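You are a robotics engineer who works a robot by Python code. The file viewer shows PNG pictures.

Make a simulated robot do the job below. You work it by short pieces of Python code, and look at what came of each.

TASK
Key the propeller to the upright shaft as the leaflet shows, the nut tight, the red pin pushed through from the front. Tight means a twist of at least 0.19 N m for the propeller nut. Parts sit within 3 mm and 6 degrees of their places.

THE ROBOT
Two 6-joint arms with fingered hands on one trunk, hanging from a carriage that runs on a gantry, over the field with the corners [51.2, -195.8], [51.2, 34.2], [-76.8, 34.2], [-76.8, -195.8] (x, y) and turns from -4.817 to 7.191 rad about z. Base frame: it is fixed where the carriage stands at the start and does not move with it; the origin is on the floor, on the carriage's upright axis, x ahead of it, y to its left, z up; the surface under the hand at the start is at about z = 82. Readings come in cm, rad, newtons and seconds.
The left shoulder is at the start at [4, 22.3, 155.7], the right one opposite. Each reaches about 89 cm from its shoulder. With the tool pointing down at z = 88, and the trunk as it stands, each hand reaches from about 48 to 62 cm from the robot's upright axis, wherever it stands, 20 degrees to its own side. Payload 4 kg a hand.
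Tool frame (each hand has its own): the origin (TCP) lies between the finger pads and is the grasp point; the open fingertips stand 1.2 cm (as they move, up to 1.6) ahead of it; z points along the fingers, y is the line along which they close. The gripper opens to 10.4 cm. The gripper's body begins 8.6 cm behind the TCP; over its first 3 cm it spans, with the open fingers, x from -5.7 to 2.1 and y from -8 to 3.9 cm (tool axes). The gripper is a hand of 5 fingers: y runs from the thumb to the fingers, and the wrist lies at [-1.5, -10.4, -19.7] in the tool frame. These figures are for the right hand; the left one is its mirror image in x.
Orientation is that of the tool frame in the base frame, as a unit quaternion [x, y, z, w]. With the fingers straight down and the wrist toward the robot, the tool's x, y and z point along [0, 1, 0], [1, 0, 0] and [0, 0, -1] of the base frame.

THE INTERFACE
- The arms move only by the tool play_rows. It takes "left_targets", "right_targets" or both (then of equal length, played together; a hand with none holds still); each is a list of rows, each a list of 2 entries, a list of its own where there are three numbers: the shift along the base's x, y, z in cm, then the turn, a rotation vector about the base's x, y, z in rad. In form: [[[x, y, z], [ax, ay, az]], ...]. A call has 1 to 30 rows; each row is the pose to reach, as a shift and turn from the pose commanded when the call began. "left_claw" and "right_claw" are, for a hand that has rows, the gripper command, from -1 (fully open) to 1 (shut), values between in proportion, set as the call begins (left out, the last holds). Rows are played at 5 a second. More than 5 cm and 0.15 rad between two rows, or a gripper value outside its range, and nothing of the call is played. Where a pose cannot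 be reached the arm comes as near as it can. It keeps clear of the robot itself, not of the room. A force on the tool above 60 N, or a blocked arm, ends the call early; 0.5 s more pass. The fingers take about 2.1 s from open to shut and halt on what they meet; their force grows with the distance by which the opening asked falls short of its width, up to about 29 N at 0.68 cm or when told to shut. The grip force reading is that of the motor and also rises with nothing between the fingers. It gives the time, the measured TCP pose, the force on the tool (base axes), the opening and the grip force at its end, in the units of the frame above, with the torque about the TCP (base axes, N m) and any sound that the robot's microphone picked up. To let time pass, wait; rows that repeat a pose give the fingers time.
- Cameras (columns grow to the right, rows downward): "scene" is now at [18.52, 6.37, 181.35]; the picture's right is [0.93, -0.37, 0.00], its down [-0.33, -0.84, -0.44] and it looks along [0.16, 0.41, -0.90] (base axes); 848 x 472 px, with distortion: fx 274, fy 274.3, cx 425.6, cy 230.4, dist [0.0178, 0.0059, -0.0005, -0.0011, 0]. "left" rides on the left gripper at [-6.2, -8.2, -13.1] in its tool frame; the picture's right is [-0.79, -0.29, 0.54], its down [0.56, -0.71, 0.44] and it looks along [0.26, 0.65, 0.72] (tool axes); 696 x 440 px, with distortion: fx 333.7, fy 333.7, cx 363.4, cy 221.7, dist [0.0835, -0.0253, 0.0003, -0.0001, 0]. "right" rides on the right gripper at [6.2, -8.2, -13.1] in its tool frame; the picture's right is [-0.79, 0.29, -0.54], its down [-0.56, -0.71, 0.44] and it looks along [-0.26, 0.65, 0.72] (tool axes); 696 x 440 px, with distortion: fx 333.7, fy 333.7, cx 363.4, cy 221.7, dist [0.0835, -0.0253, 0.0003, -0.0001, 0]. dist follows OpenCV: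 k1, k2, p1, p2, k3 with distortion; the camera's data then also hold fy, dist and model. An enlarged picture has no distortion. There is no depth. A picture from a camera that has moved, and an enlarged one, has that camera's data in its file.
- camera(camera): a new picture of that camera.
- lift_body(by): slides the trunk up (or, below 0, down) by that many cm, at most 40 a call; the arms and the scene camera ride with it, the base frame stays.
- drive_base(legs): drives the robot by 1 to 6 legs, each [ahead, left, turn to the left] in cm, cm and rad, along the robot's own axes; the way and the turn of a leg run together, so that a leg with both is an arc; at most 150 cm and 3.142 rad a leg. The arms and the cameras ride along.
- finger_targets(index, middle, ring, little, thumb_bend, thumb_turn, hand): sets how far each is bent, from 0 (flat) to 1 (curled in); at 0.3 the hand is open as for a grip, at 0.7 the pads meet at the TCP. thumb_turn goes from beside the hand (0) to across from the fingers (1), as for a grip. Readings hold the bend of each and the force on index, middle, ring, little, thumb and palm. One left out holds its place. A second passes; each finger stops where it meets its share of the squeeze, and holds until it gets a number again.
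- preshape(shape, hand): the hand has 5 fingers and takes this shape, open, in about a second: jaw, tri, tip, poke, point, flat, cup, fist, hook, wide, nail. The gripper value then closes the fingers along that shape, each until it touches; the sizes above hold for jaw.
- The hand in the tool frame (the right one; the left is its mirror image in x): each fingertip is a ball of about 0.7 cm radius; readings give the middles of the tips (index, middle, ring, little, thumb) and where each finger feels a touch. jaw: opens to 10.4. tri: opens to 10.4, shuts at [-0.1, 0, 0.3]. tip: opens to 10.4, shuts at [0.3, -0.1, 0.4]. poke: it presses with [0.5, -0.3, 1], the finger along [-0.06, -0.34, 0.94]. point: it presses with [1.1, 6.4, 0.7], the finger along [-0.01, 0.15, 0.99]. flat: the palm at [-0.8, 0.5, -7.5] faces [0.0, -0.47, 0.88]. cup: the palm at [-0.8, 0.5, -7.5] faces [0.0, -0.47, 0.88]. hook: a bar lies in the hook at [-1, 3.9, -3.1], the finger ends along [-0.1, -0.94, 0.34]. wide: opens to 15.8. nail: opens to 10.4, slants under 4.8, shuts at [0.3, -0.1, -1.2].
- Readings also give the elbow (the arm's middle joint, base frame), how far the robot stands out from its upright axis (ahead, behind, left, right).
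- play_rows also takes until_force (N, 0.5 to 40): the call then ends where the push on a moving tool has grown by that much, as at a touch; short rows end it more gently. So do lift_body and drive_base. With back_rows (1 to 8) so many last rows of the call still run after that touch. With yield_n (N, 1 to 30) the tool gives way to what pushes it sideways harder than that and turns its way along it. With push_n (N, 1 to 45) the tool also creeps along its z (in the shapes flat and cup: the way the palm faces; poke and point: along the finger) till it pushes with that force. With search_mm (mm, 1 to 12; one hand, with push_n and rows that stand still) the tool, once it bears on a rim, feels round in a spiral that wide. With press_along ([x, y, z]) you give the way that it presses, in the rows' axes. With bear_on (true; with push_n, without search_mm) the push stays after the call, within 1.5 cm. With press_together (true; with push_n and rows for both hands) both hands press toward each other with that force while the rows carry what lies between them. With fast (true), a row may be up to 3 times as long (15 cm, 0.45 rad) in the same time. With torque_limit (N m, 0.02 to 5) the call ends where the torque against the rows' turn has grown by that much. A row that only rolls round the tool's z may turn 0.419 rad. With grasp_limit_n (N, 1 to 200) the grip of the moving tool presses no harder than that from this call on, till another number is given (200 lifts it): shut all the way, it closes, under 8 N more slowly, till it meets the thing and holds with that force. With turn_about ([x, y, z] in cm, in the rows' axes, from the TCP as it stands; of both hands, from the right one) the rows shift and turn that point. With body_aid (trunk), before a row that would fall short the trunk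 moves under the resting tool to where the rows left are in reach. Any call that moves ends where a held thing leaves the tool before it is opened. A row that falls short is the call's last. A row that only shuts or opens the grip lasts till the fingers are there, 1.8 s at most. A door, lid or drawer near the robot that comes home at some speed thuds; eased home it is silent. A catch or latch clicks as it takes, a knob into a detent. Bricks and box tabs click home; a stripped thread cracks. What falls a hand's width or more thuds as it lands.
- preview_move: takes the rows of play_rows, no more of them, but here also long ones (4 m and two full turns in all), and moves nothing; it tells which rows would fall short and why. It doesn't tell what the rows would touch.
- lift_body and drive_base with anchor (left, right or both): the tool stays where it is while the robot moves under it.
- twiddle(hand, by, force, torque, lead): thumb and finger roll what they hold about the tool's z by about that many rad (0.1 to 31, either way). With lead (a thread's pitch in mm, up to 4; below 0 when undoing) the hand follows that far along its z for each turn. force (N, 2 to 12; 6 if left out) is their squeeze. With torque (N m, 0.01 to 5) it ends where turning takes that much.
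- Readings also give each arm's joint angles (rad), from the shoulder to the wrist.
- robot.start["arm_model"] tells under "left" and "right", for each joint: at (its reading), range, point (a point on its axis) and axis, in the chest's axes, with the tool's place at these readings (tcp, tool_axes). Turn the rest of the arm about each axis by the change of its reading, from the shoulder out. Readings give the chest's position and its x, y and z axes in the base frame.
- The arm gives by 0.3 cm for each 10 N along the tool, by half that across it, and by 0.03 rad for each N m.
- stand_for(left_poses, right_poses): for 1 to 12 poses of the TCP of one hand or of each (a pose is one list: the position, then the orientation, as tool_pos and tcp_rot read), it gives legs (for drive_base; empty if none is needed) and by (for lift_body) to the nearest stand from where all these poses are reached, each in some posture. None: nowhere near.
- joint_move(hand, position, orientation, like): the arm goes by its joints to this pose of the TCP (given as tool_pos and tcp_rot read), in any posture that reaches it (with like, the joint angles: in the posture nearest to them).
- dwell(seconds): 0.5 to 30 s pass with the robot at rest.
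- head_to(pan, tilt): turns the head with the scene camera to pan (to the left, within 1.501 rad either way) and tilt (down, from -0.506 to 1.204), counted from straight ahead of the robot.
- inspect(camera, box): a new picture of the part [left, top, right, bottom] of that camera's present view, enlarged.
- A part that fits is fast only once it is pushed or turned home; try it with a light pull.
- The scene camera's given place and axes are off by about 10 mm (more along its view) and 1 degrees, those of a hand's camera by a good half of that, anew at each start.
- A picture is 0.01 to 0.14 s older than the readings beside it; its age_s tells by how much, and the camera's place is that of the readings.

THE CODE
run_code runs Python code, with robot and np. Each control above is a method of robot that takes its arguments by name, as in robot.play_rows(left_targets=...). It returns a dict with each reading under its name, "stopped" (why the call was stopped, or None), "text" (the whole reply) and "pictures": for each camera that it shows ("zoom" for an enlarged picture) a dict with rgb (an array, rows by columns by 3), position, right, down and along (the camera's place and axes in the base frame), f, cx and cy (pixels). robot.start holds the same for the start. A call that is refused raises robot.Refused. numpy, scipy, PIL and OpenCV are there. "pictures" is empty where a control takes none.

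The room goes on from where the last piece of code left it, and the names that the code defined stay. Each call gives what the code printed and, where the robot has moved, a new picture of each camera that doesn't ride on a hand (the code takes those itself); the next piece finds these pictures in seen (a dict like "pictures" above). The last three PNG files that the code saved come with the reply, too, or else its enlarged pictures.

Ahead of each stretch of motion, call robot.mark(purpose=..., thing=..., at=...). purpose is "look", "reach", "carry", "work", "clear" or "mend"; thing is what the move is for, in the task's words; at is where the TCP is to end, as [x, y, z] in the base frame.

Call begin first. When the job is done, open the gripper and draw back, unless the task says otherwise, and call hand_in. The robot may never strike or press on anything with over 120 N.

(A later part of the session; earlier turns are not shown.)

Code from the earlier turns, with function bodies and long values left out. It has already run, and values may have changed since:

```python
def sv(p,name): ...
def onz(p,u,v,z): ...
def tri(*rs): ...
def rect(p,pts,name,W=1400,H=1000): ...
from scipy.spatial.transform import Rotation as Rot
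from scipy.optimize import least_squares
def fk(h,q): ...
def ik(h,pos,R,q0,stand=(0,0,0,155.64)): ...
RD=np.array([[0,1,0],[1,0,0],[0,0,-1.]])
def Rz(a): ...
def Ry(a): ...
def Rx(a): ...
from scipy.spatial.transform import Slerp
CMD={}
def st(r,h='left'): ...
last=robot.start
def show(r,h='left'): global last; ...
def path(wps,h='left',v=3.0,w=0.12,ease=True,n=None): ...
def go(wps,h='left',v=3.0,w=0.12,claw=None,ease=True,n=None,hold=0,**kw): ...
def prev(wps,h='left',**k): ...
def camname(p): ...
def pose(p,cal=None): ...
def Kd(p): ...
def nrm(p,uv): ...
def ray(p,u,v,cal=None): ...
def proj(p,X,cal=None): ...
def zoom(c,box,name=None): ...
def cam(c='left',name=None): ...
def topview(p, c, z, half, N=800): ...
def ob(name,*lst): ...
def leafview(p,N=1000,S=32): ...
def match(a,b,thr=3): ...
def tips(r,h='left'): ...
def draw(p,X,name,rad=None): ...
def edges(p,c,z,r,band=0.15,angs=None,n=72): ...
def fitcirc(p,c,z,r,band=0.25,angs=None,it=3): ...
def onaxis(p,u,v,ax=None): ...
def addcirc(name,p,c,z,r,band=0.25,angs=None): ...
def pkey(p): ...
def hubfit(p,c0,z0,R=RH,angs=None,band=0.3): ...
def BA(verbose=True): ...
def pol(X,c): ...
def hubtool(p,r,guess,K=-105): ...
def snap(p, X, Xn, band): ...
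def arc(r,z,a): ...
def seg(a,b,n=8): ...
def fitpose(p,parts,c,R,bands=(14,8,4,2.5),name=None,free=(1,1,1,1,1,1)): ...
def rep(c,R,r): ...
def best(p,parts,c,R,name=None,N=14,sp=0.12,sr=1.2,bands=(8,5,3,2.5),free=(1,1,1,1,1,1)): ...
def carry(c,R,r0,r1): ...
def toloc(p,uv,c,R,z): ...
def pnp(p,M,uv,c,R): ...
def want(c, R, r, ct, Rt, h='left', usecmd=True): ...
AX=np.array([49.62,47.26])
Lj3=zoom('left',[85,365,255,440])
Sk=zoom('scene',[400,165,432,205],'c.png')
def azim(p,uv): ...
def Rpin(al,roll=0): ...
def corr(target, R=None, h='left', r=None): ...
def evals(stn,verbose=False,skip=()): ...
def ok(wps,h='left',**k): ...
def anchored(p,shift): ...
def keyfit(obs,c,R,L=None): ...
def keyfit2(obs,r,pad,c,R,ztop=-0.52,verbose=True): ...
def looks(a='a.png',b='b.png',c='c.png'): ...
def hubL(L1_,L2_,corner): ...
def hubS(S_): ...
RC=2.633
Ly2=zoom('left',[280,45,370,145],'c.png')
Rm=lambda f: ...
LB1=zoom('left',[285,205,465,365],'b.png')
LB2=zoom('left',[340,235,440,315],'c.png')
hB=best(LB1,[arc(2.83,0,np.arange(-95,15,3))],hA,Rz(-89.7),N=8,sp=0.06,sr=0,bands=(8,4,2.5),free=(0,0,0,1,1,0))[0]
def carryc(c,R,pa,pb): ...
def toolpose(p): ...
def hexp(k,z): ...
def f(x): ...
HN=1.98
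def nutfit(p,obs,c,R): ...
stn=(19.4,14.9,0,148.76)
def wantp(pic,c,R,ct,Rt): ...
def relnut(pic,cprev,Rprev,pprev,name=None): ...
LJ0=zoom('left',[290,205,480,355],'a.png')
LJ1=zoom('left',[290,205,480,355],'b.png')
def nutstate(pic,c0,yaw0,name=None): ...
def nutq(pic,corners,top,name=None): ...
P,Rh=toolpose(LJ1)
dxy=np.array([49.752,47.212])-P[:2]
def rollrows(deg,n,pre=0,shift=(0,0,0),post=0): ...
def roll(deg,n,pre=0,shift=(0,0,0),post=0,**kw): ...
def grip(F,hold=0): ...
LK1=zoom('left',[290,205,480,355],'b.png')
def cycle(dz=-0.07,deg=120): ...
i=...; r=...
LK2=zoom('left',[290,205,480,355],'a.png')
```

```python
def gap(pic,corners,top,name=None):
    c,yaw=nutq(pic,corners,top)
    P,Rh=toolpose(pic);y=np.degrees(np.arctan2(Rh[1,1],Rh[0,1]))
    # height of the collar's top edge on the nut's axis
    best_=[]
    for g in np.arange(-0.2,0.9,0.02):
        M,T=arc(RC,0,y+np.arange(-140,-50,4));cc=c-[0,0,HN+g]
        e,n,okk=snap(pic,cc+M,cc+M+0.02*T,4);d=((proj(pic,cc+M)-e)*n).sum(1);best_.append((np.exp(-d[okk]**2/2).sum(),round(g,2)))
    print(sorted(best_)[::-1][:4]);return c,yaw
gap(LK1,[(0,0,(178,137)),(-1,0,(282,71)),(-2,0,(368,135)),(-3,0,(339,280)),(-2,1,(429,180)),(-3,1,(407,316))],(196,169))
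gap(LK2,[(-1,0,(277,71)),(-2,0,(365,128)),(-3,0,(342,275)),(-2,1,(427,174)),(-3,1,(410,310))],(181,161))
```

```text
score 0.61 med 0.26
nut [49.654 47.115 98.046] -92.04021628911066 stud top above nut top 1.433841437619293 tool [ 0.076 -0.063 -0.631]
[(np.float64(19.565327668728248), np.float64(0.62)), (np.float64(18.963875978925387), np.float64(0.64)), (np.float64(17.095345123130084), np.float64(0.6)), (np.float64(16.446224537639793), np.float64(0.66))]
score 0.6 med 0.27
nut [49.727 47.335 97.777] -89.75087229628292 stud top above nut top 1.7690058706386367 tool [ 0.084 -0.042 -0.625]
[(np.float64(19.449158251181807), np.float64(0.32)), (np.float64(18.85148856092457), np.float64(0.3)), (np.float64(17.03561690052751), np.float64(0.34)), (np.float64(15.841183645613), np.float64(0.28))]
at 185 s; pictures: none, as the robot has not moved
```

```python
for i in range(4):
    r=cycle(-0.06)
    if r['stopped']: break
LK3=zoom('left',[290,205,480,355],'a.png');print(i,r['left_touch'])
```

```text
t 188.8 stop None pos [49.84 47.19 97.1 ] rv [ 0.247 -0.247 32.87 ] F [-0.2, 0.5, 0.7] T [-0.01, 0.01, -0.01] w 5.92 g 0.1 ff [0.0, 0.0, 0.1, 0.0, 0.0, 0.1]
t 190.7 stop None pos [49.95 47.2  97.11] rv [ 0.329 -0.329 33.026] F [1.2, 0.2, 0.1] T [0.0, 0.0, 0.05] w 3.46 g 7.6 ff [7.9, 0.1, 0.1, 0.0, 6.1, 0.0]
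t 193.0 stop None pos [49.55 47.08 97.02] rv [  0.089  -0.089 -86.907] F [-3.1, -2.1, 0.5] T [-0.07, 0.02, 0.01] w 3.4 g 7.7 ff [8.6, 0.0, 0.0, 0.0, 6.5, 0.0]
t 197.1 stop None pos [49.81 47.22 97.07] rv [ 0.246 -0.411 32.614] F [0.6, 2.3, 2.2] T [-0.04, 0.0, -0.03] w 5.93 g 0.1 ff [0.0, 2.9, 0.0, 0.0, 0.0, 0.1]
t 199.0 stop None pos [49.99 47.15 97.05] rv [ 0.246 -0.411 32.614] F [1.6, 0.6, 1.5] T [-0.06, -0.02, 0.03] w 3.31 g 3.5 ff [5.0, 0.1, 0.1, 0.0, 3.4, 0.0]
t 201.3 stop None pos [49.69 46.99 96.98] rv [  0.     -0.357 -87.021] F [-3.6, -1.9, -0.2] T [-0.01, 0.01, 0.06] w 3.35 g 8.0 ff [8.4, 0.0, 0.1, 0.0, 7.1, 0.0]
t 204.8 stop None pos [49.99 47.3  97.08] rv [ 0.329 -0.329 32.77 ] F [0.4, 0.7, 2.5] T [-0.03, 0.03, 0.0] w 5.87 g 0.1 ff [0.0, 1.9, 0.1, 0.0, 0.0, 0.0]
t 206.7 stop None pos [49.84 47.12 96.94] rv [ 0.493 -0.329 33.282] F [0.8, 0.8, 1.0] T [0.01, -0.04, 0.01] w 3.55 g 3.5 ff [4.3, 0.0, 0.1, 0.1, 3.4, 0.1]
t 209.0 stop None pos [49.7  47.01 96.94] rv [  0.447  -0.268 -87.135] F [-2.2, -1.7, 0.6] T [-0.03, 0.02, 0.0] w 3.39 g 7.8 ff [8.5, 0.1, 0.1, 0.1, 7.3, 0.0]
t 212.5 stop None pos [49.92 47.29 97.06] rv [ 0.164 -0.329 32.87 ] F [0.8, 1.1, 2.8] T [0.0, 0.0, -0.01] w 5.81 g 0.1 ff [0.0, 3.2, 0.0, 0.1, 0.0, 0.1]
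t 214.2 stop None pos [49.96 47.19 96.96] rv [ 0.411 -0.411 32.77 ] F [1.4, 1.5, 0.9] T [0.02, -0.02, 0.05] w 3.37 g 8.2 ff [8.8, 0.0, 0.0, 0.0, 6.9, 0.0]
t 216.5 stop None pos [49.74 47.06 96.93] rv [  0.179  -0.179 -86.907] F [-3.6, -1.6, 3.0] T [-0.01, 0.0, 0.01] w 3.37 g 7.8 ff [8.3, 0.1, 0.1, 0.0, 6.9, 0.0]
3 [[-0.72, 1.71, 0.38], None, None, None, [0.0, -2.3, 0.33]]
at 217 s; pictures: scene, a.png
```

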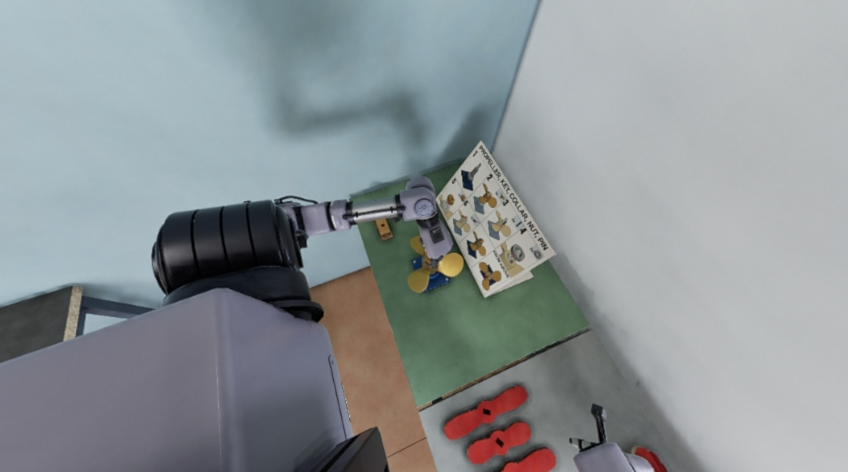

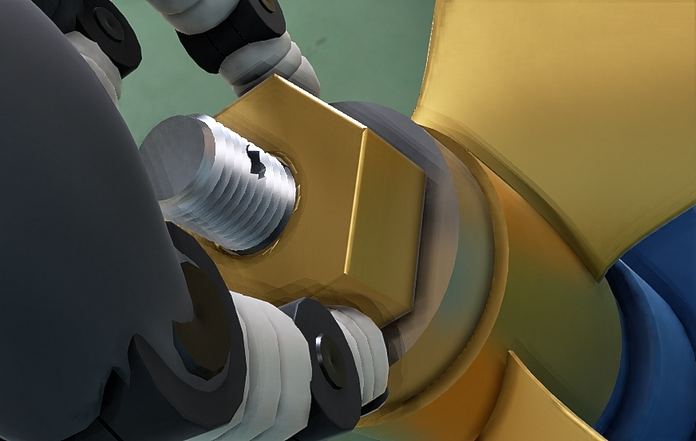

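```python
gap(LK3,[(-1,0,(275,74)),(-2,0,(365,127)),(-3,0,(345,274)),(-2,1,(426,173)),(-3,1,(413,309))],(174,156))
r=roll(117,7,pre=3,shift=(0.03,0.02,0.2),left_claw=-0.1)
r=grip(14,hold=2);print(r['left_touch'],r['left_mean force'])
LK4=zoom('left',[290,205,480,355],'b.png')
rows=[[[0,0,0],[0,0,-np.radians(120)*(i+1)/28]] for i in range(28)]
y0=np.degrees(Rot.from_matrix(st(r)[1]@RD.T).as_rotvec()[2])
r=robot.play_rows(left_targets=rows,torque_limit=0.16);show(r)
if r['stopped']: CMD['left']=st(r)
else: CMD['left']=(CMD['left'][0],Rz(-120)@CMD['left'][1])
print(r['text'].split('\n')[-2:])
LK5=zoom('left',[290,205,480,355],'a.png')
```

```text
score 0.7 med 0.21
nut [49.697 47.159 97.587] -87.4662391403883 stud top above nut top 1.859098677598837 tool [ 0.107 -0.071 -0.716]
[(np.float64(17.357191082274944), np.float64(0.18)), (np.float64(17.310826856587653), np.float64(0.2)), (np.float64(15.257114099304125), np.float64(0.22)), (np.float64(14.383816820441506), np.float64(0.16))]
t 219.0 stop None pos [49.96 47.16 97.06] rv [ 0.164 -0.491 29.899] F [0.5, 0.6, 0.3] T [0.0, 0.0, -0.01] w 5.83 g 0.0 ff [0.1, 0.6, 0.0, 0.0, 0.0, 0.0]
t 220.9 stop None pos [49.88 46.96 96.94] rv [ 0.246 -0.41  29.899] F [1.3, -0.5, 0.2] T [0.01, 0.0, 0.05] w 3.41 g 13.9 ff [14.3, 0.1, 0.0, 0.0, 13.4, 0.0]
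[[-0.69, 1.72, 0.41], None, None, None, [0.04, -2.08, 0.25]] [0.58, 0.15, 1.27]
t 224.6 stop stopped in row 15 (left hand): the torque grew by the amount asked; the commanded pose is now the measured one pos [49.82 46.96 96.86] rv [  0.082  -0.41  -30.155] F [-1.1, -0.8, 0.0] T [-0.01, -0.01, 0.16] w 3.24 g 14.3 ff [14.3, 0.0, 0.1, 0.1, 14.2, 0.1]
['head pan, tilt: [1.194, 1.117]', 'stopped in row 15 (left hand): the torque grew by the amount asked; the commanded pose is now the measured one']
at 225 s; pictures: scene, b.png, a.png
```

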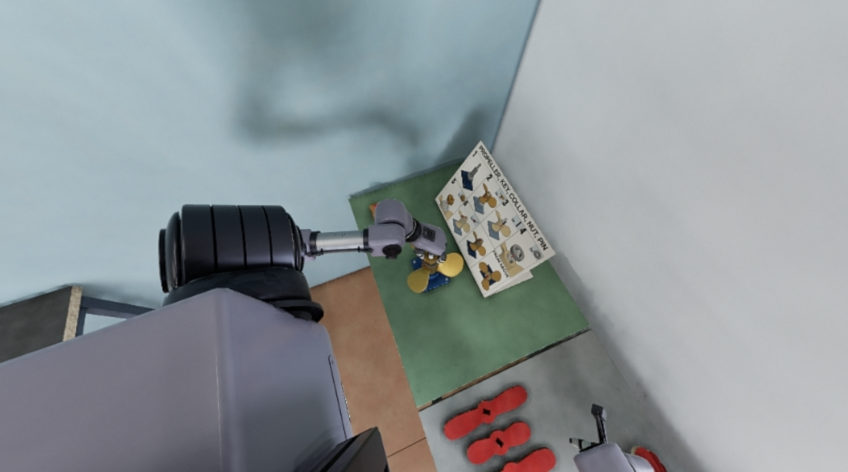

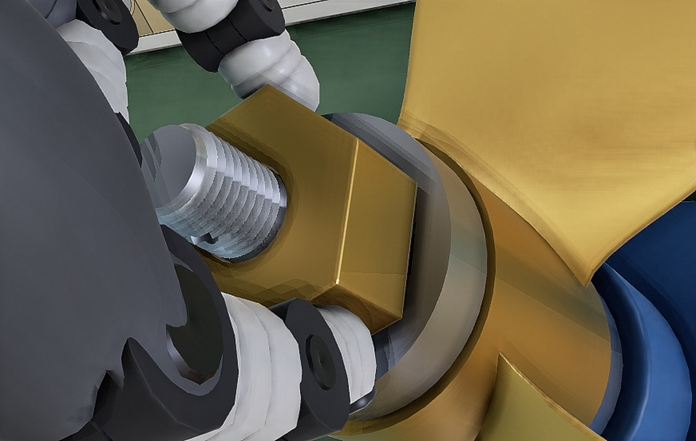

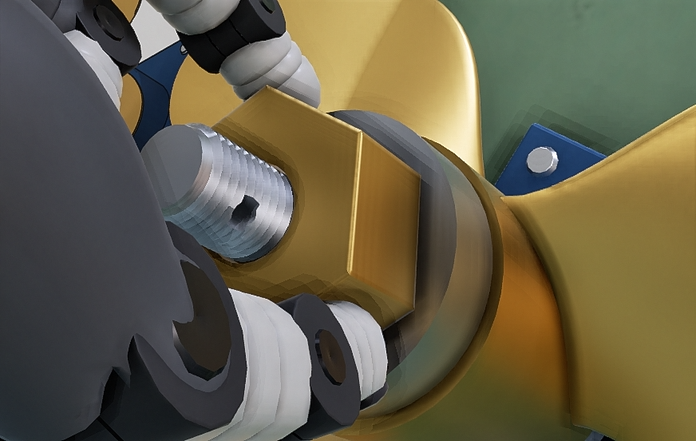

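```python
gap(LK4,[(-1,0,(268,84)),(-2,0,(357,138)),(-3,0,(336,286)),(-2,1,(417,182)),(-3,1,(404,318))],(168,166))
gap(LK5,[(-1,0,(268,85)),(-2,0,(361,130)),(-3,0,(350,274)),(-2,1,(420,176)),(-3,1,(414,308))],(171,166))
z1=zoom('left',[380,240,460,340],'a.png')
S=cam('scene');uv=proj(S,np.r_[AX,96])[0];SK=zoom('scene',[uv[0]-12,uv[1]-9,uv[0]+12,uv[1]+11],'b.png')
Rr=cam('right','c.png')
```

```text
score 0.7 med 0.24
nut [49.582 47.151 97.329] 28.8737660432858 stud top above nut top 1.9768336886862983 tool [ 0.365 -0.005 -0.404]
[(np.float64(18.202121915866385), np.float64(0.12)), (np.float64(17.966280880231746), np.float64(0.14)), (np.float64(15.611751084275511), np.float64(0.1)), (np.float64(15.307215372621583), np.float64(0.16))]
score 0.71 med 0.23
nut [49.773 47.36  97.345] -27.35047443206483 stud top above nut top 2.0473146292942914 tool [ 0.27  -0.045 -0.36 ]
[(np.float64(14.224092337204135), np.float64(0.08)), (np.float64(12.937616855039067), np.float64(0.06)), (np.float64(12.757343068915272), np.float64(0.1)), (np.float64(10.613796288875866), np.float64(0.04))]
at 225 s; pictures: a.png, b.png, c.png
```

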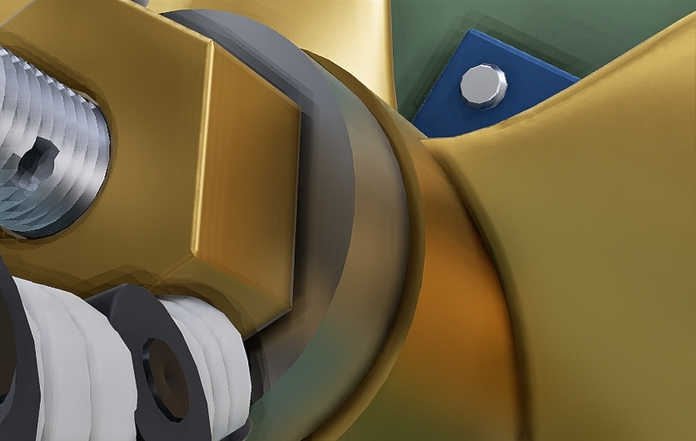

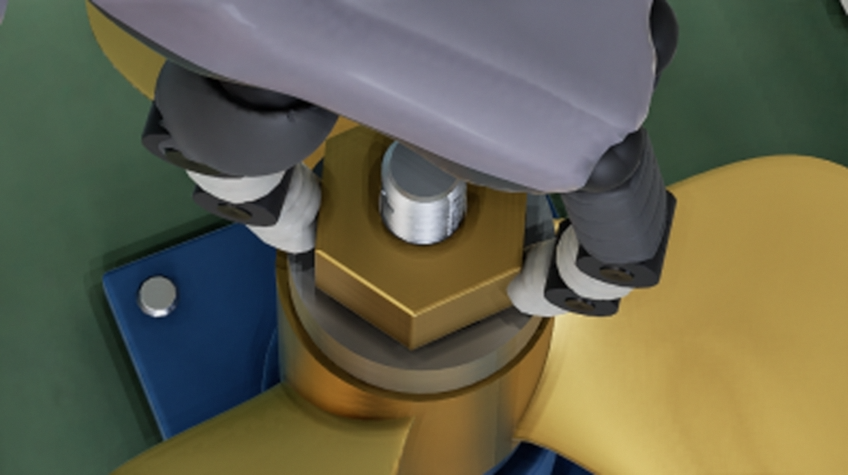

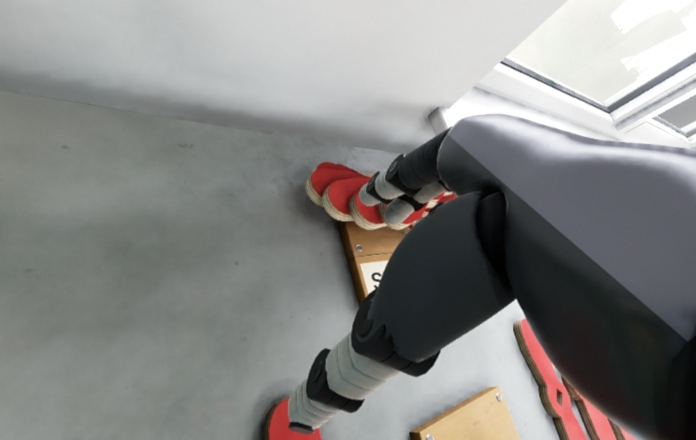

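```python
rows=[[[0,0,0],[0,0,-np.radians(1.2)*(i+1)]] for i in range(28)]
r=robot.play_rows(left_targets=rows,torque_limit=0.15,grasp_limit_n=18);show(r);CMD['left']=st(r)
print(r['text'].split('\n')[-2:],r['left_touch'])
r=robot.dwell(seconds=0.5);show(r);print([l for l in r['text'].split('\n') if 'mean' in l or 'sound' in l])
LK6=zoom('left',[290,205,480,355],'a.png')
```

```text
t 228.4 stop stopped in row 9 (left hand): the torque grew by the amount asked; the commanded pose is now the measured one pos [49.83 46.92 96.85] rv [  0.33   -0.661 -38.817] F [-2.3, -2.8, 0.3] T [-0.01, 0.02, 0.31] w 3.16 g 17.9 ff [18.4, 0.0, 0.0, 0.0, 18.2, 0.1]
['head pan, tilt: [1.194, 1.117]', 'stopped in row 9 (left hand): the torque grew by the amount asked; the commanded pose is now the measured one'] [[-0.84, 1.82, 0.39], None, None, None, [0.0, -2.22, 0.34]]
t 228.9 stop None pos [49.83 46.92 96.85] rv [  0.33   -0.661 -38.817] F [-1.8, -3.6, 0.9] T [-0.01, -0.03, 0.33] w 3.16 g 18.2 ff [18.4, 0.0, 0.1, 0.0, 18.3, 0.0]
['left_mean force: [-1.71, -2.76, 0.42]', 'right_mean force: [0.22, 0.08, -0.02]']
at 229 s; pictures: scene, a.png
```

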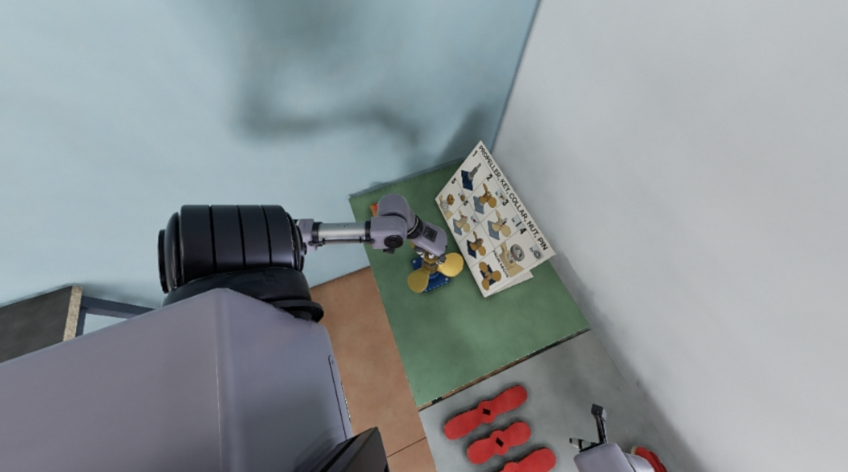

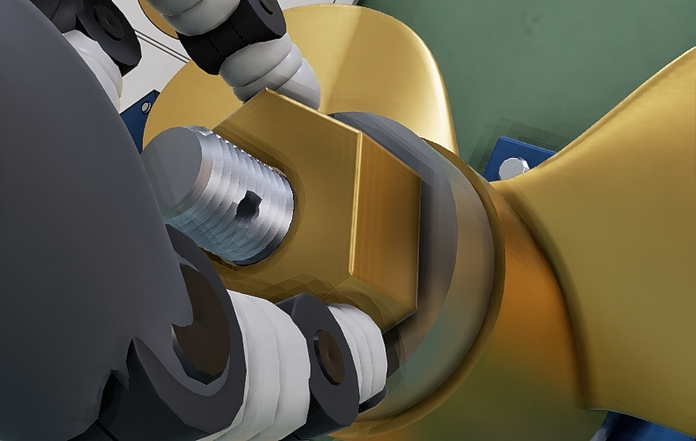

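```python
def oncyl(pic,uv,ax,r):
    o,d=ray(pic,*uv);a=d[:2]@d[:2];b=2*(o[:2]-ax)@d[:2];c=(o[:2]-ax)@(o[:2]-ax)-r*r;t=(-b-np.sqrt(b*b-4*a*c))/(2*a);return o+t*d
LK7=zoom('left',[320,245,400,305],'a.png')
c,yaw=nutq(LK6,[(-1,0,(268,88)),(-2,0,(361,130)),(-3,0,(351,274)),(-2,1,(421,176)),(-3,1,(416,308))],(171,169))
for rr in (0.72,0.8): print(rr,pol(oncyl(LK6,(248,204),c[:2],rr),c))
hb=fitcirc(LB1,hB,99.5,0.66,0.12)[0]
for rr in (0.72,0.8): print('B',pol(oncyl(LB2,(153,257),hb,rr),np.r_[hb,99.5]))
print('pin',tri(ray(Ly2,258,77),ray(Lj3,56,264),ray(Sk,365,75)),tri(ray(Ly2,363,197),ray(Lj3,191,273),ray(Sk,369,126)))
def Ains(al,roll): return Rx(roll)@Ry(-(90-al))@Rz(90)
PF=Rz(19)@RD
qnow=np.array(last['left_joint angles'])
for al in (25,35,45,55):
    for ro in (-25,-12,0,12,25):
        q,e,pts=ik('left',(43.5,47.3,98.4),Ains(al,ro)@PF,[-0.8,-0.06,0,1.86,-1.4,-0.65,2.6],stn)
        q2,e2,pts=ik('left',(47.8,47.3,98.4),Ains(al,ro)@PF,q,stn)
        print(al,ro,q,round(e,2),q2,round(e2,2))
```

```text
score 0.74 med 0.22
nut [49.782 47.267 97.512] -34.65907630948287 stud top above nut top 2.02339124874554 tool [ 0.243 -0.172 -0.46 ]
0.72 [   0.72  -172.592    0.978]
0.8 [   0.8   -173.682    1.068]
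B [   0.72  -179.396   -1.213]
B [   0.8   -174.793   -1.093]
pin (array([39.489, 76.733, 87.694]), [0.037591480462936526, 0.13459811957789325, 0.11397004172674557]) (array([39.485, 76.679, 84.778]), [0.04238904370984108, 0.11220205889519642, 0.09514814058339986])
25 -25 [-0.898  0.013  0.     1.999 -0.715 -0.473  3.002] 0.0 [-0.772 -0.01   0.     1.999 -0.589 -0.568  2.833] 0.0
25 -12 [-0.865 -0.064  0.     1.97  -0.979 -0.546  3.002] 1.82 [-0.754 -0.06   0.     1.906 -0.986 -0.564  3.002] 0.49
25 0 [-0.835 -0.104  0.     1.938 -1.197 -0.617  3.002] 3.62 [-0.727 -0.097  0.     1.872 -1.203 -0.633  3.002] 2.31
25 12 [-0.804 -0.122  0.     1.896 -1.397 -0.694  3.002] 5.39 [-0.699 -0.114  0.     1.829 -1.404 -0.706  3.002] 4.08
25 25 [-0.77  -0.122  0.     1.836 -1.603 -0.787  3.002] 7.12 [-0.668 -0.115  0.     1.769 -1.609 -0.795  3.002] 5.81
35 -25 [-0.869  0.022  0.     2.137 -0.393 -0.718  2.595] 0.0 [-0.735  0.016  0.     2.114 -0.35  -0.819  2.53 ] 0.0
35 -12 [-0.849 -0.09   0.     2.034 -0.787 -0.657  2.701] 0.0 [-0.719 -0.101  0.     2.013 -0.719 -0.741  2.593] 0.0
35 0 [-0.834 -0.122  0.     1.919 -1.187 -0.657  2.928] 0.0 [-0.709 -0.139  0.     1.896 -1.1   -0.708  2.789] 0.0
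35 12 [-0.801 -0.146  0.     1.848 -1.443 -0.741  3.002] 1.22 [-0.69  -0.141  0.     1.779 -1.446 -0.759  2.995] 0.0
35 25 [-0.757 -0.159  0.     1.779 -1.644 -0.854  3.002] 3.08 [-0.65  -0.151  0.     1.707 -1.65  -0.868  3.002] 1.79
45 -25 [-0.816  0.067  0.     2.222 -0.241 -0.981  2.405] 0.0 [-0.674  0.061  0.     2.182 -0.22  -1.077  2.366] 0.0
45 -12 [-0.79  -0.114  0.     2.134 -0.594 -0.899  2.372] 0.0 [-0.654 -0.112  0.     2.095 -0.57  -0.987  2.322] 0.0
45 0 [-0.781 -0.198  0.     2.016 -0.959 -0.818  2.51 ] 0.0 [-0.649 -0.198  0.     1.979 -0.917 -0.891  2.43 ] 0.0
45 12 [-0.767 -0.217  0.     1.886 -1.323 -0.823  2.733] 0.0 [-0.641 -0.22   0.     1.848 -1.268 -0.871  2.633] 0.0
45 25 [-0.732 -0.208  0.     1.743 -1.641 -0.926  2.93 ] 0.0 [-0.615 -0.21   0.     1.703 -1.591 -0.947  2.835] 0.0
55 -25 [-0.738  0.115  0.     2.267 -0.142 -1.241  2.281] 0.0 [-0.591  0.105  0.     2.212 -0.131 -1.328  2.249] 0.0
55 -12 [-0.706 -0.113  0.     2.187 -0.511 -1.157  2.173] 0.0 [-0.567 -0.105  0.     2.131 -0.503 -1.237  2.146] 0.0
55 0 [-0.702 -0.238  0.     2.073 -0.852 -1.031  2.234] 0.0 [-0.567 -0.225  0.     2.02  -0.835 -1.109  2.193] 0.0
55 12 [-0.699 -0.284  0.     1.937 -1.198 -0.972  2.424] 0.0 [-0.568 -0.274  0.     1.886 -1.165 -1.035  2.358] 0.0
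55 25 [-0.676 -0.28   0.     1.78  -1.526 -1.024  2.649] 0.0 [-0.553 -0.273  0.     1.729 -1.487 -1.063  2.572] 0.0
at 229 s; pictures: a.png
```

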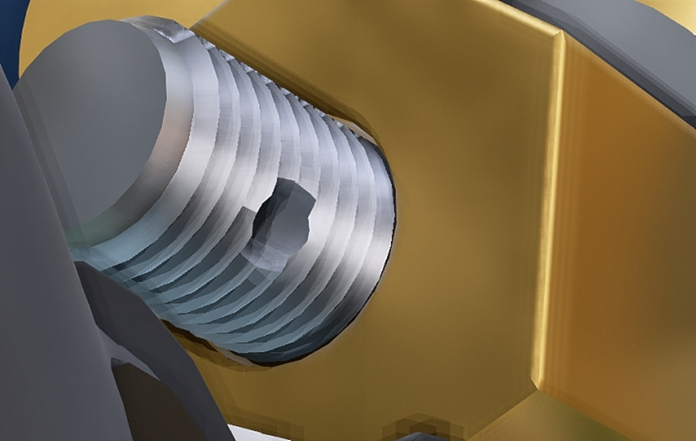

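```python
for rr in (0.72,0.8): print(rr,pol(oncyl(LK7,(278,224),c[:2],rr),c))
AL,RO=42,-14
Rpk=Rx(AL)@PF
PCP=np.array([-0.3,-0.25,0.33])
pg=np.array([39.5,76.5,86.95])
tpk=pg-Rpk@PCP
pre=tpk-Rpk[:,2]*3.0
p0,R0c=CMD['left']
wps=[(p0+[0,0,4.2],None),(p0+[-1.5,3.5,6],Rz(10)@R0c),((42,64,98),Rx(25)@Rz(8)@RD),(pre,Rpk)]
ok(wps+[(tpk,Rpk)],v=2.6,w=0.11)
for p_,R_ in [(tpk,Rpk),(tpk+[0,0,5],Rpk)]: print(ik('left',p_,R_,[-0.67,0.68,0,1.2,-1.3,-0.35,1.57],stn)[:2])
robot.mark(purpose='clear',thing='propeller nut',at=(p0+[0,0,5]).tolist())
r=go([(p0+[0,0,0.25],None)],claw=-0.05,n=2,hold=2,ease=False)
LM0=zoom('left',[290,205,480,355])
robot.mark(purpose='reach',thing='red pin',at=tpk.tolist())
r=go(wps,v=2.6,w=0.11);rM=r
LM=cam('left','a.png');LM1=zoom('left',[340,250,490,380],'b.png');print(r['left_joint angles'])
S=cam('scene');uv=proj(S,np.r_[AX,96])[0];SM=zoom('scene',[uv[0]-12,uv[1]-9,uv[0]+12,uv[1]+11],'c.png')
```

```text
0.72 [   0.72  -178.218    0.965]
0.8 [   0.8   -178.695    1.054]
(array([-0.624,  0.581,  0.   ,  1.182, -1.388, -0.587,  1.774]), np.float64(7.348857135245988e-13))
(array([-0.763,  0.67 ,  0.   ,  1.418, -1.143, -0.677,  1.604]), np.float64(2.172680028725709e-12))
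t 230.2 stop None pos [49.81 47.04 97.25] rv [  0.413  -0.578 -39.329] F [-0.5, -0.4, 0.4] T [-0.01, -0.04, -0.02] w 5.4 g 0.1 ff [0.0, 0.0, 0.0, 0.0, 0.0, 0.1]
t 235.3 stop None pos [39.84 74.67 89.98] rv [41.172 -6.904 17.717] F [1.3, -0.3, -0.5] T [0.01, 0.0, 0.01] w 5.57 g 0.0 ff [0.0, 0.1, 0.1, 0.0, 0.0, 0.1]
[-0.702, 0.583, 0.0, 1.354, -1.243, -0.644, 1.613]
at 235 s; pictures: scene, a.png, b.png, c.png
```

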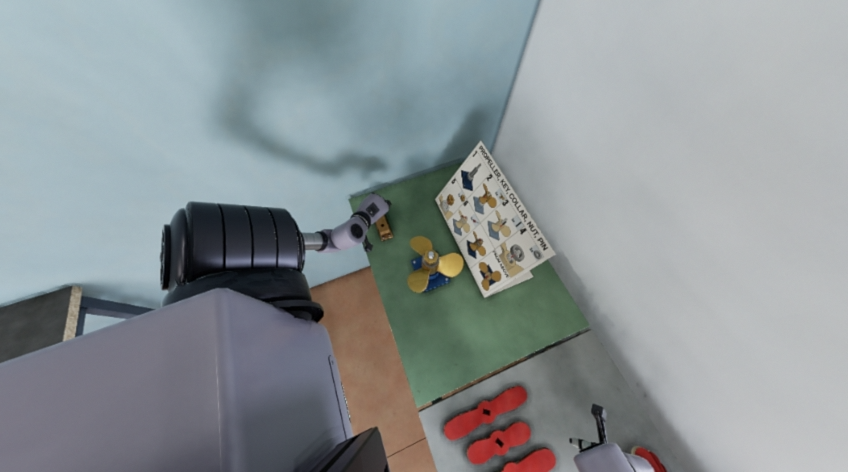

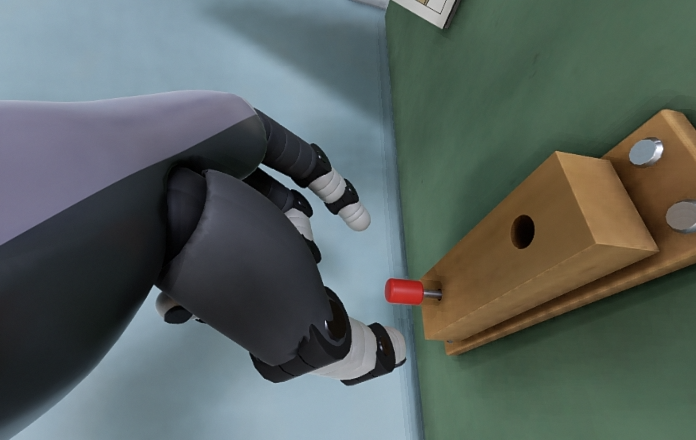

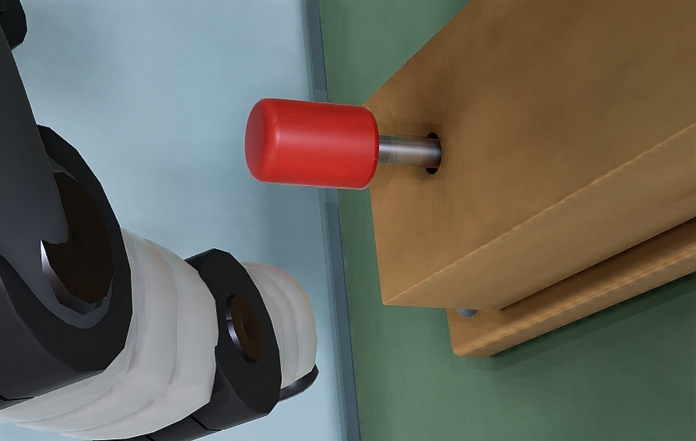

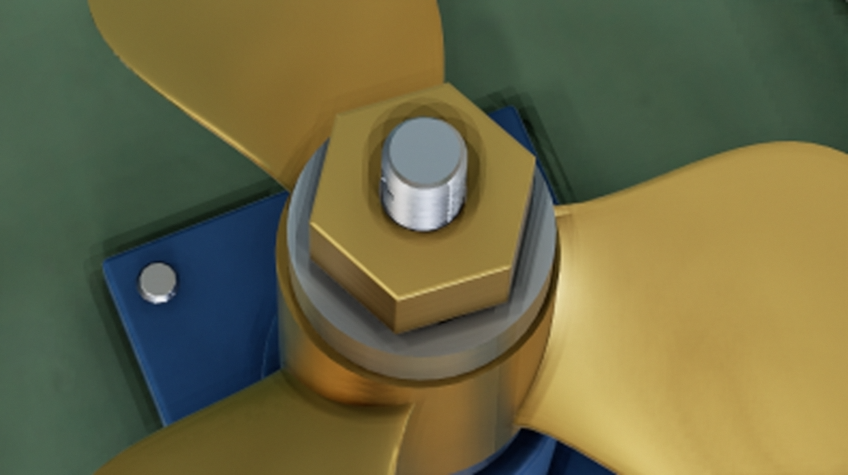

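```python
G={n:onz(Sk,*uv,84.85) for n,uv in dict(a=(511,310),b=(418,342),c=(301,90),d=(389,61),k=(438,274),p=(369,126.5)).items()}
for n in G: print(n,G[n]-G['p'])
Mod=dict(a=(1.8,-9.6,0),b=(-1.8,-9.6,0),c=(-1.8,2.4,0),d=(1.8,2.4,0),k=(0,-7.2,0),p=(0,0,0))
LM2=zoom('left',[490,130,680,280],'a.png')
def pinhole(obs):
    s=least_squares(lambda x:np.concatenate([proj(p,x+np.array(Mod[n]))[0]-uv for p,n,uv in obs]),[39.5,76.6,84.85]);print(np.round(s.fun,1));return s.x
print(pinhole([(Ly2,'c',(263,213)),(Ly2,'d',(395,84)),(Ly2,'p',(363,197)),(Ly2,'k',(493,376)),(Ly2,'a',(648,375))]))
ph=pinhole([(LM,'a',(556,151)),(LM,'b',(595,244)),(LM,'k',(523,231)),(LM1,'c',(383,304)),(LM1,'p',(433,153))]);print(ph,toolpose(LM1)[0])
def onvert(pic,uv,ax): return onaxis(pic,*uv,ax[:2])-ax
print('top',onvert(LM1,(255,139),ph),'head bottom',onvert(LM1,(370,148),ph))
d=np.linalg.norm(ph+[0,0,2]-pose(LM1)[0]);print('dia',85/LM1['f']*d,30/LM1['f']*d)
```

```text
a [ 1.891 -9.481  0.   ]
b [-1.691 -9.508  0.   ]
c [-1.761  2.507  0.   ]
d [1.748 2.537 0.   ]
k [ 0.017 -7.057  0.   ]
p [0. 0. 0.]
[ 0.4 -1.6  0.6 -0.5  0.1 -0.8  1.3  3.  -2.  -0.7]
[39.528 76.675 84.758]
[-0.   0.9  1.5  0.5  0.6  0.2  0.7 -1.6 -1.8  0.7]
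[39.759 76.445 85.076] [39.76  74.764 90.017]
top [ 0.009 -0.003  3.008] head bottom [ 0.012 -0.005  1.071]
dia 1.3849931817251073 0.48882112296180263
at 235 s; pictures: a.png
```

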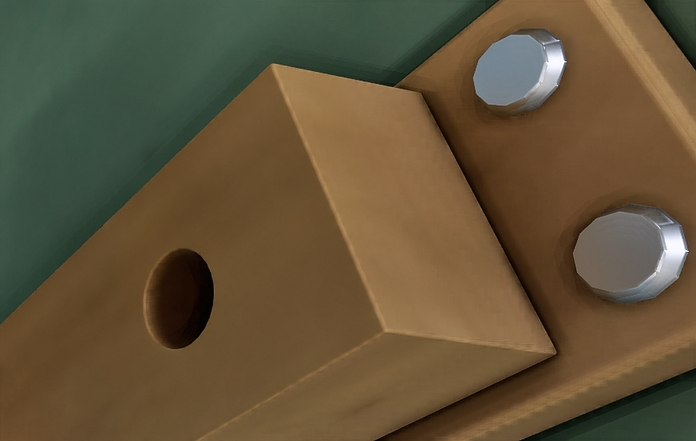

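```python
Mod=dict(a=(1.79,-9.55,0),b=(-1.79,-9.55,0),c=(-1.79,2.45,0),d=(1.79,2.45,0),k=(0,-7.12,0),p=(0,0,0))
ph=pinhole([(LM2,'a',(272,64)),(LM2,'b',(385,332)),(LM2,'k',(178,298)),(LM1,'c',(383,304)),(LM1,'p',(433,153))]);print(ph)
pg=ph+[0,0,2.17]
P,Rh=toolpose(LM1)
d=pg-Rh@PCP-P;print(d)
r=go([(CMD['left'][0]+d,None)],v=0.7,claw=0.35,until_force=4)
assert r['stopped'] is None
LN0=zoom('left',[310,225,460,355],'c.png');print(r['left_fingertips'])
r=grip(12,hold=2);rN=r;print(r['left_fingertips'],r['left_touch'],r['left_mean force'])
LN=cam('left','a.png');LN1=zoom('left',[310,225,460,355],'b.png')
```

```text
[ 0.1  0.9  0.1  1.   2.2 -0.7 -1.  -1.8 -2.  -0.3]
[39.741 76.358 85.124]
[ 0.122  1.647 -2.234]
t 236.9 stop None pos [39.75 76.35 87.77] rv [41.172 -6.904 17.717] F [0.0, -0.5, 0.1] T [0.03, -0.01, -0.01] w 3.36 g 0.1 ff [0.1, 0.0, 0.1, 0.0, 0.1, 0.0]
[[-0.82, 2.24, 0.45], [0.99, -0.36, -4.69], [2.59, -0.73, -5.53], [4.22, -1.03, -6.08], [-0.04, -2.61, 0.37]]
t 239.0 stop None pos [39.78 76.34 87.8 ] rv [41.172 -6.904 17.717] F [0.5, -0.7, 1.0] T [0.0, -0.01, 0.02] w 0.59 g 11.9 ff [11.4, 0.0, 0.1, 0.0, 11.0, 0.0]
[[-0.61, 0.92, 0.48], [0.99, -0.41, -5.57], [2.71, -0.66, -6.36], [4.23, -0.91, -6.82], [0.13, -1.08, 0.27]] [[-0.61, 0.5, 0.41], None, None, None, [0.05, -0.61, 0.33]] [0.15, 0.03, 0.04]
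at 239 s; pictures: scene, c.png, a.png, b.png
```

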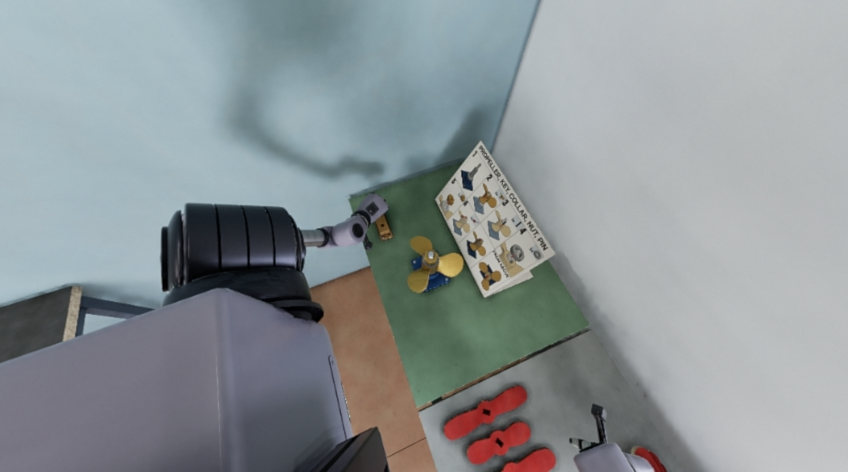

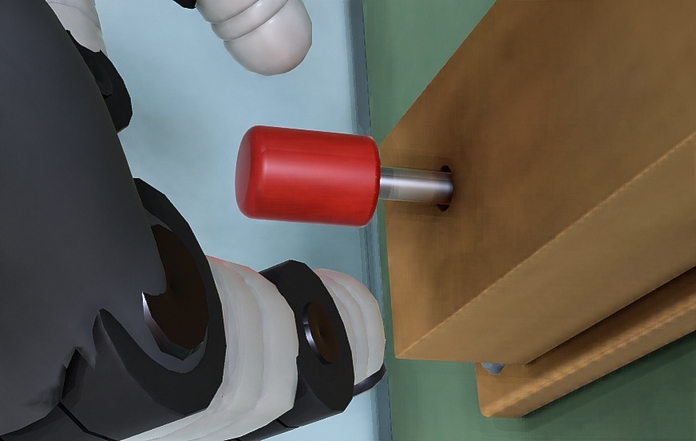

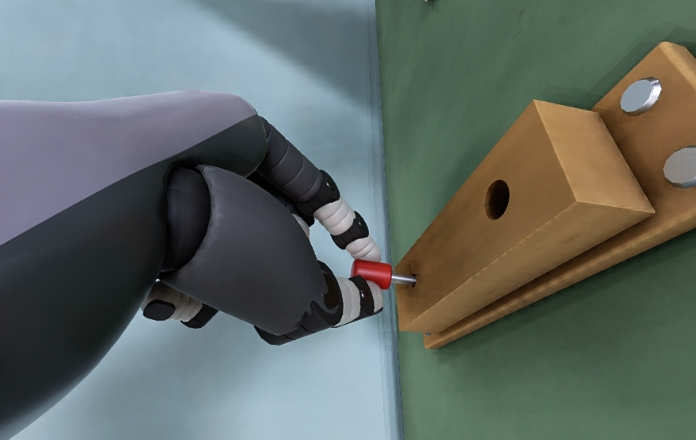

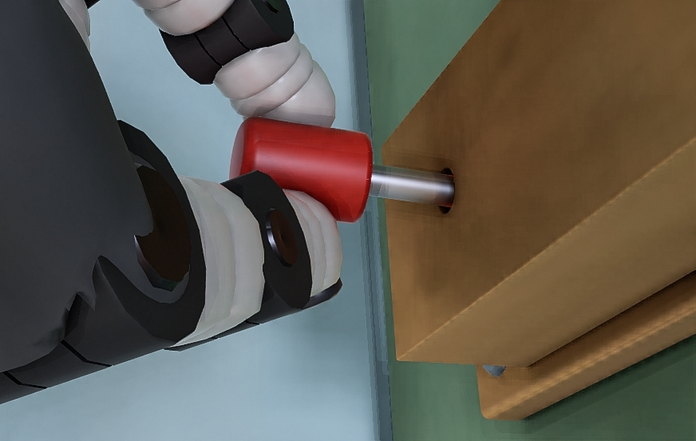

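```python
robot.mark(purpose='carry',thing='red pin',at=[43.3,47.4,98.6])
p0=CMD['left'][0].copy()
r=go([(p0+[0,0,4.2],None)],v=0.8);rO=r;print(r['left_fingertips'],r['left_touch'])
LO=cam('left','a.png');LO1=zoom('left',[340,240,480,320],'b.png')
```

```text
t 240.8 stop None pos [39.75 76.41 91.92] rv [41.873 -6.743 17.648] F [-0.5, -0.4, -0.2] T [-0.01, -0.01, 0.03] w 0.59 g 11.9 ff [11.8, 0.1, 0.0, 0.1, 11.7, 0.0]
[[-0.61, 0.92, 0.48], [1.01, -0.28, -5.81], [2.71, -0.38, -6.6], [4.31, -0.72, -7.08], [-0.06, -1.2, 0.28]] [[-0.53, 0.47, 0.42], None, None, None, [-0.1, -0.73, 0.27]]
at 241 s; pictures: scene, a.png, b.png
```

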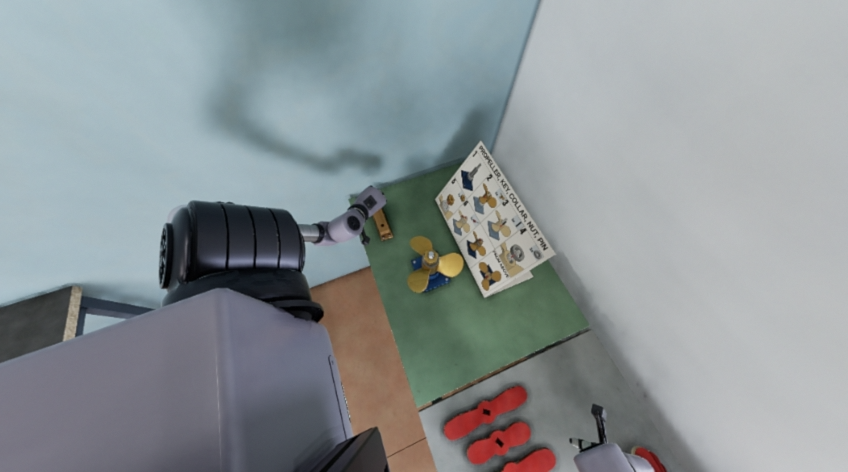

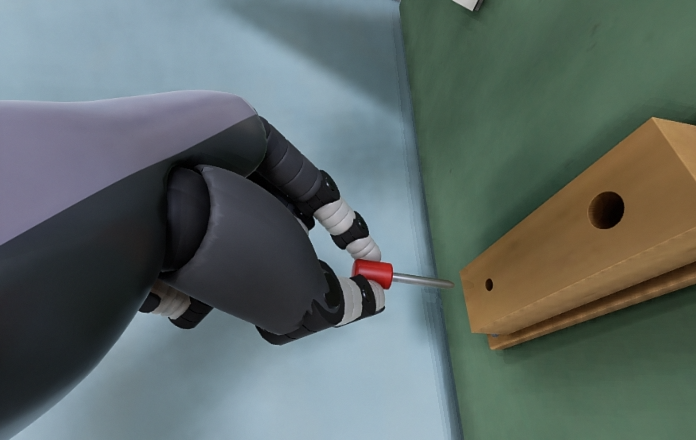

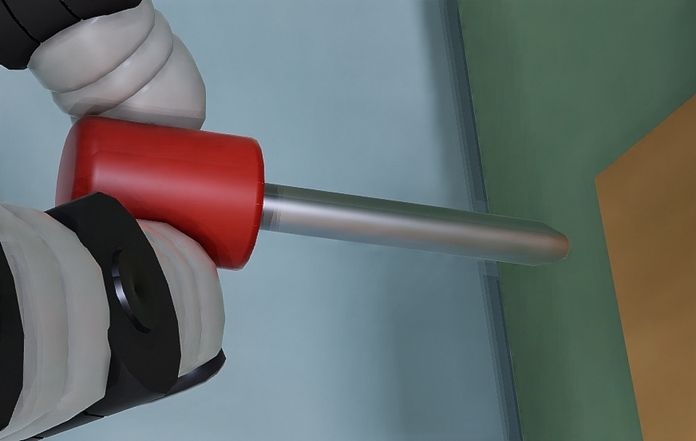

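```python
P,Rh=toolpose(LO1)
padc=P+Rh@np.array([-0.33,-0.13,0.36])
o,d1=ray(LO1,72,170);_,d2=ray(LO1,568,247);n=np.cross(d1,d2);n/=np.linalg.norm(n)
print('pad off plane',(padc-o)@n)
g=padc-n*((padc-o)@n)
u=np.array([0,0,-1.]);u-=n*(u@n);u/=np.linalg.norm(u)
def along(pic,uv,g,u):
    o,d=ray(pic,*uv);t=np.linalg.lstsq(np.c_[u,-d],o-g,rcond=None)[0];return t[0]
sT,sB,sP=[along(LO1,uv,g,u) for uv in [(68,170),(250,202),(567,247)]];print(u,sT,sB,sP,'shank',sP-sB)
for uvs in [((280,184),(274,231)),((520,218),(514,264))]:
    X=g+u*along(LO1,np.mean(uvs,0),g,u);print('dia',np.arccos(ray(LO1,*uvs[0])[1]@ray(LO1,*uvs[1])[1])*np.linalg.norm(X-o))
tipT=Rh.T@(g+u*sP-P);uT=Rh.T@u;gT=Rh.T@(g-P);print(tipT,uT)
Ri=Ains(AL,RO)@PF
v=Ri@uT;print(v)
Ri=Rot.align_vectors([[1,0,0]],[v])[0].as_matrix()@Ri
HOLE=np.array([49.66-0.8,47.28,98.38])
ti=HOLE+[-1.1,0,0.05]-Ri@tipT;print(ti)
p0,R0c=CMD['left']
Rm=lambda f:Slerp([0,1],Rot.from_matrix([R0c,Ri]))(f).as_matrix()
wps=[((40,71,97),Rm(0.2)),((40.5,60,101),Rm(0.55)),((41.3,50,100.3),Rm(0.92)),((42,47.8,99.3),Ri),(ti,Ri)]
rows,_=path(wps,v=2.2,w=0.1);print(len(rows));print(robot.preview_move(left_targets=rows)['text'])
q=np.array(last['left_joint angles'])
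for row in rows[1::3]+[rows[-1]]:
    q,e,pts=ik('left',p0+row[0],Rot.from_rotvec(row[1]).as_matrix()@R0c,q,stn);print(p0+row[0],q,round(e,2))
```

```text
pad off plane 0.19080294559111613
[-0.061  0.028 -0.998] -0.8860955566204444 0.9787092492531025 4.437801400038029 shank 3.4590921507849264
dia 0.46421354245456153
dia 0.46998913619676896
[-3.095 -1.138  3.686] [-0.596 -0.259  0.76 ]
[ 0.998 -0.056 -0.014]
[42.818 47.074 98.362]
30
every row is in reach
left fingertips at the last pose, as now bent (base frame): [[43.2, 48.2, 98.3], [37.9, 47.1, 101.8], [36.3, 46.2, 101.4], [35.0, 45.2, 100.8], [43.3, 46.1, 99.0]]
[39.81  75.136 92.724] [-0.771  0.648  0.     1.475 -1.078 -0.709  1.6  ] 0.0
[39.905 73.055 94.875] [-0.831  0.663  0.     1.635 -0.92  -0.805  1.622] 0.0
[40.033 70.267 97.206] [-0.889  0.675  0.     1.806 -0.779 -0.92   1.708] 0.0
[40.202 66.554 98.617] [-0.907  0.623  0.     1.945 -0.691 -1.005  1.82 ] 0.0
[ 40.386  62.502 100.09 ] [-0.914  0.535  0.     2.074 -0.631 -1.07   1.945] 0.0
[ 40.612  58.596 100.902] [-0.904  0.401  0.     2.159 -0.602 -1.084  2.07 ] 0.0
[ 40.886  55.181 100.663] [-0.887  0.249  0.     2.185 -0.597 -1.039  2.202] 0.0
[ 41.132  52.105 100.447] [-0.881  0.104  0.     2.196 -0.6   -0.972  2.326] 0.0
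[ 41.47   49.524 100.054] [-0.875 -0.022  0.     2.186 -0.608 -0.894  2.435] 0.0
[42.325 47.567 98.935] [-0.847 -0.111  0.     2.138 -0.626 -0.827  2.513] 0.0
[42.818 47.074 98.362] [-0.826 -0.132  0.     2.114 -0.64  -0.819  2.507] 0.0
at 241 s; pictures: scene
```

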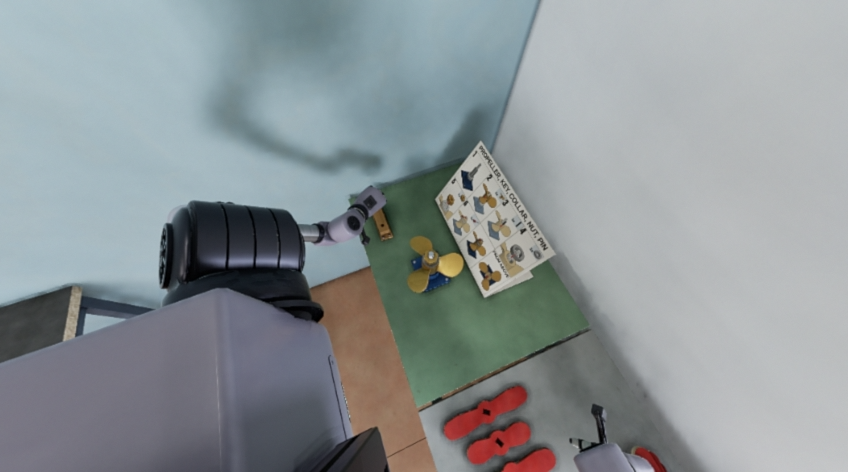

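```python
ok(wps+[(ti+[4.8,0,0],Ri)],v=2.6,w=0.12)
r=go(wps,v=2.2,w=0.1);rP=r
def pinlooks():
    A=zoom('left',[340,220,540,350],'a.png');B=zoom('left',[425,250,515,320],'b.png')
    S=cam('scene');uv=proj(S,np.r_[AX[0]-2,AX[1],98])[0];C=zoom('scene',[uv[0]-16,uv[1]-9,uv[0]+16,uv[1]+11],'c.png');return A,B,C
LP1,LP2,SP=pinlooks()
```

```text
t 247.1 stop None pos [42.85 47.19 98.59] rv [-55.583 -22.174 108.879] F [0.3, -1.2, 0.1] T [0.0, -0.01, 0.02] w 0.59 g 12.2 ff [11.8, 0.1, 0.1, 0.1, 11.8, 0.1]
at 247 s; pictures: scene, a.png, b.png, c.png
```

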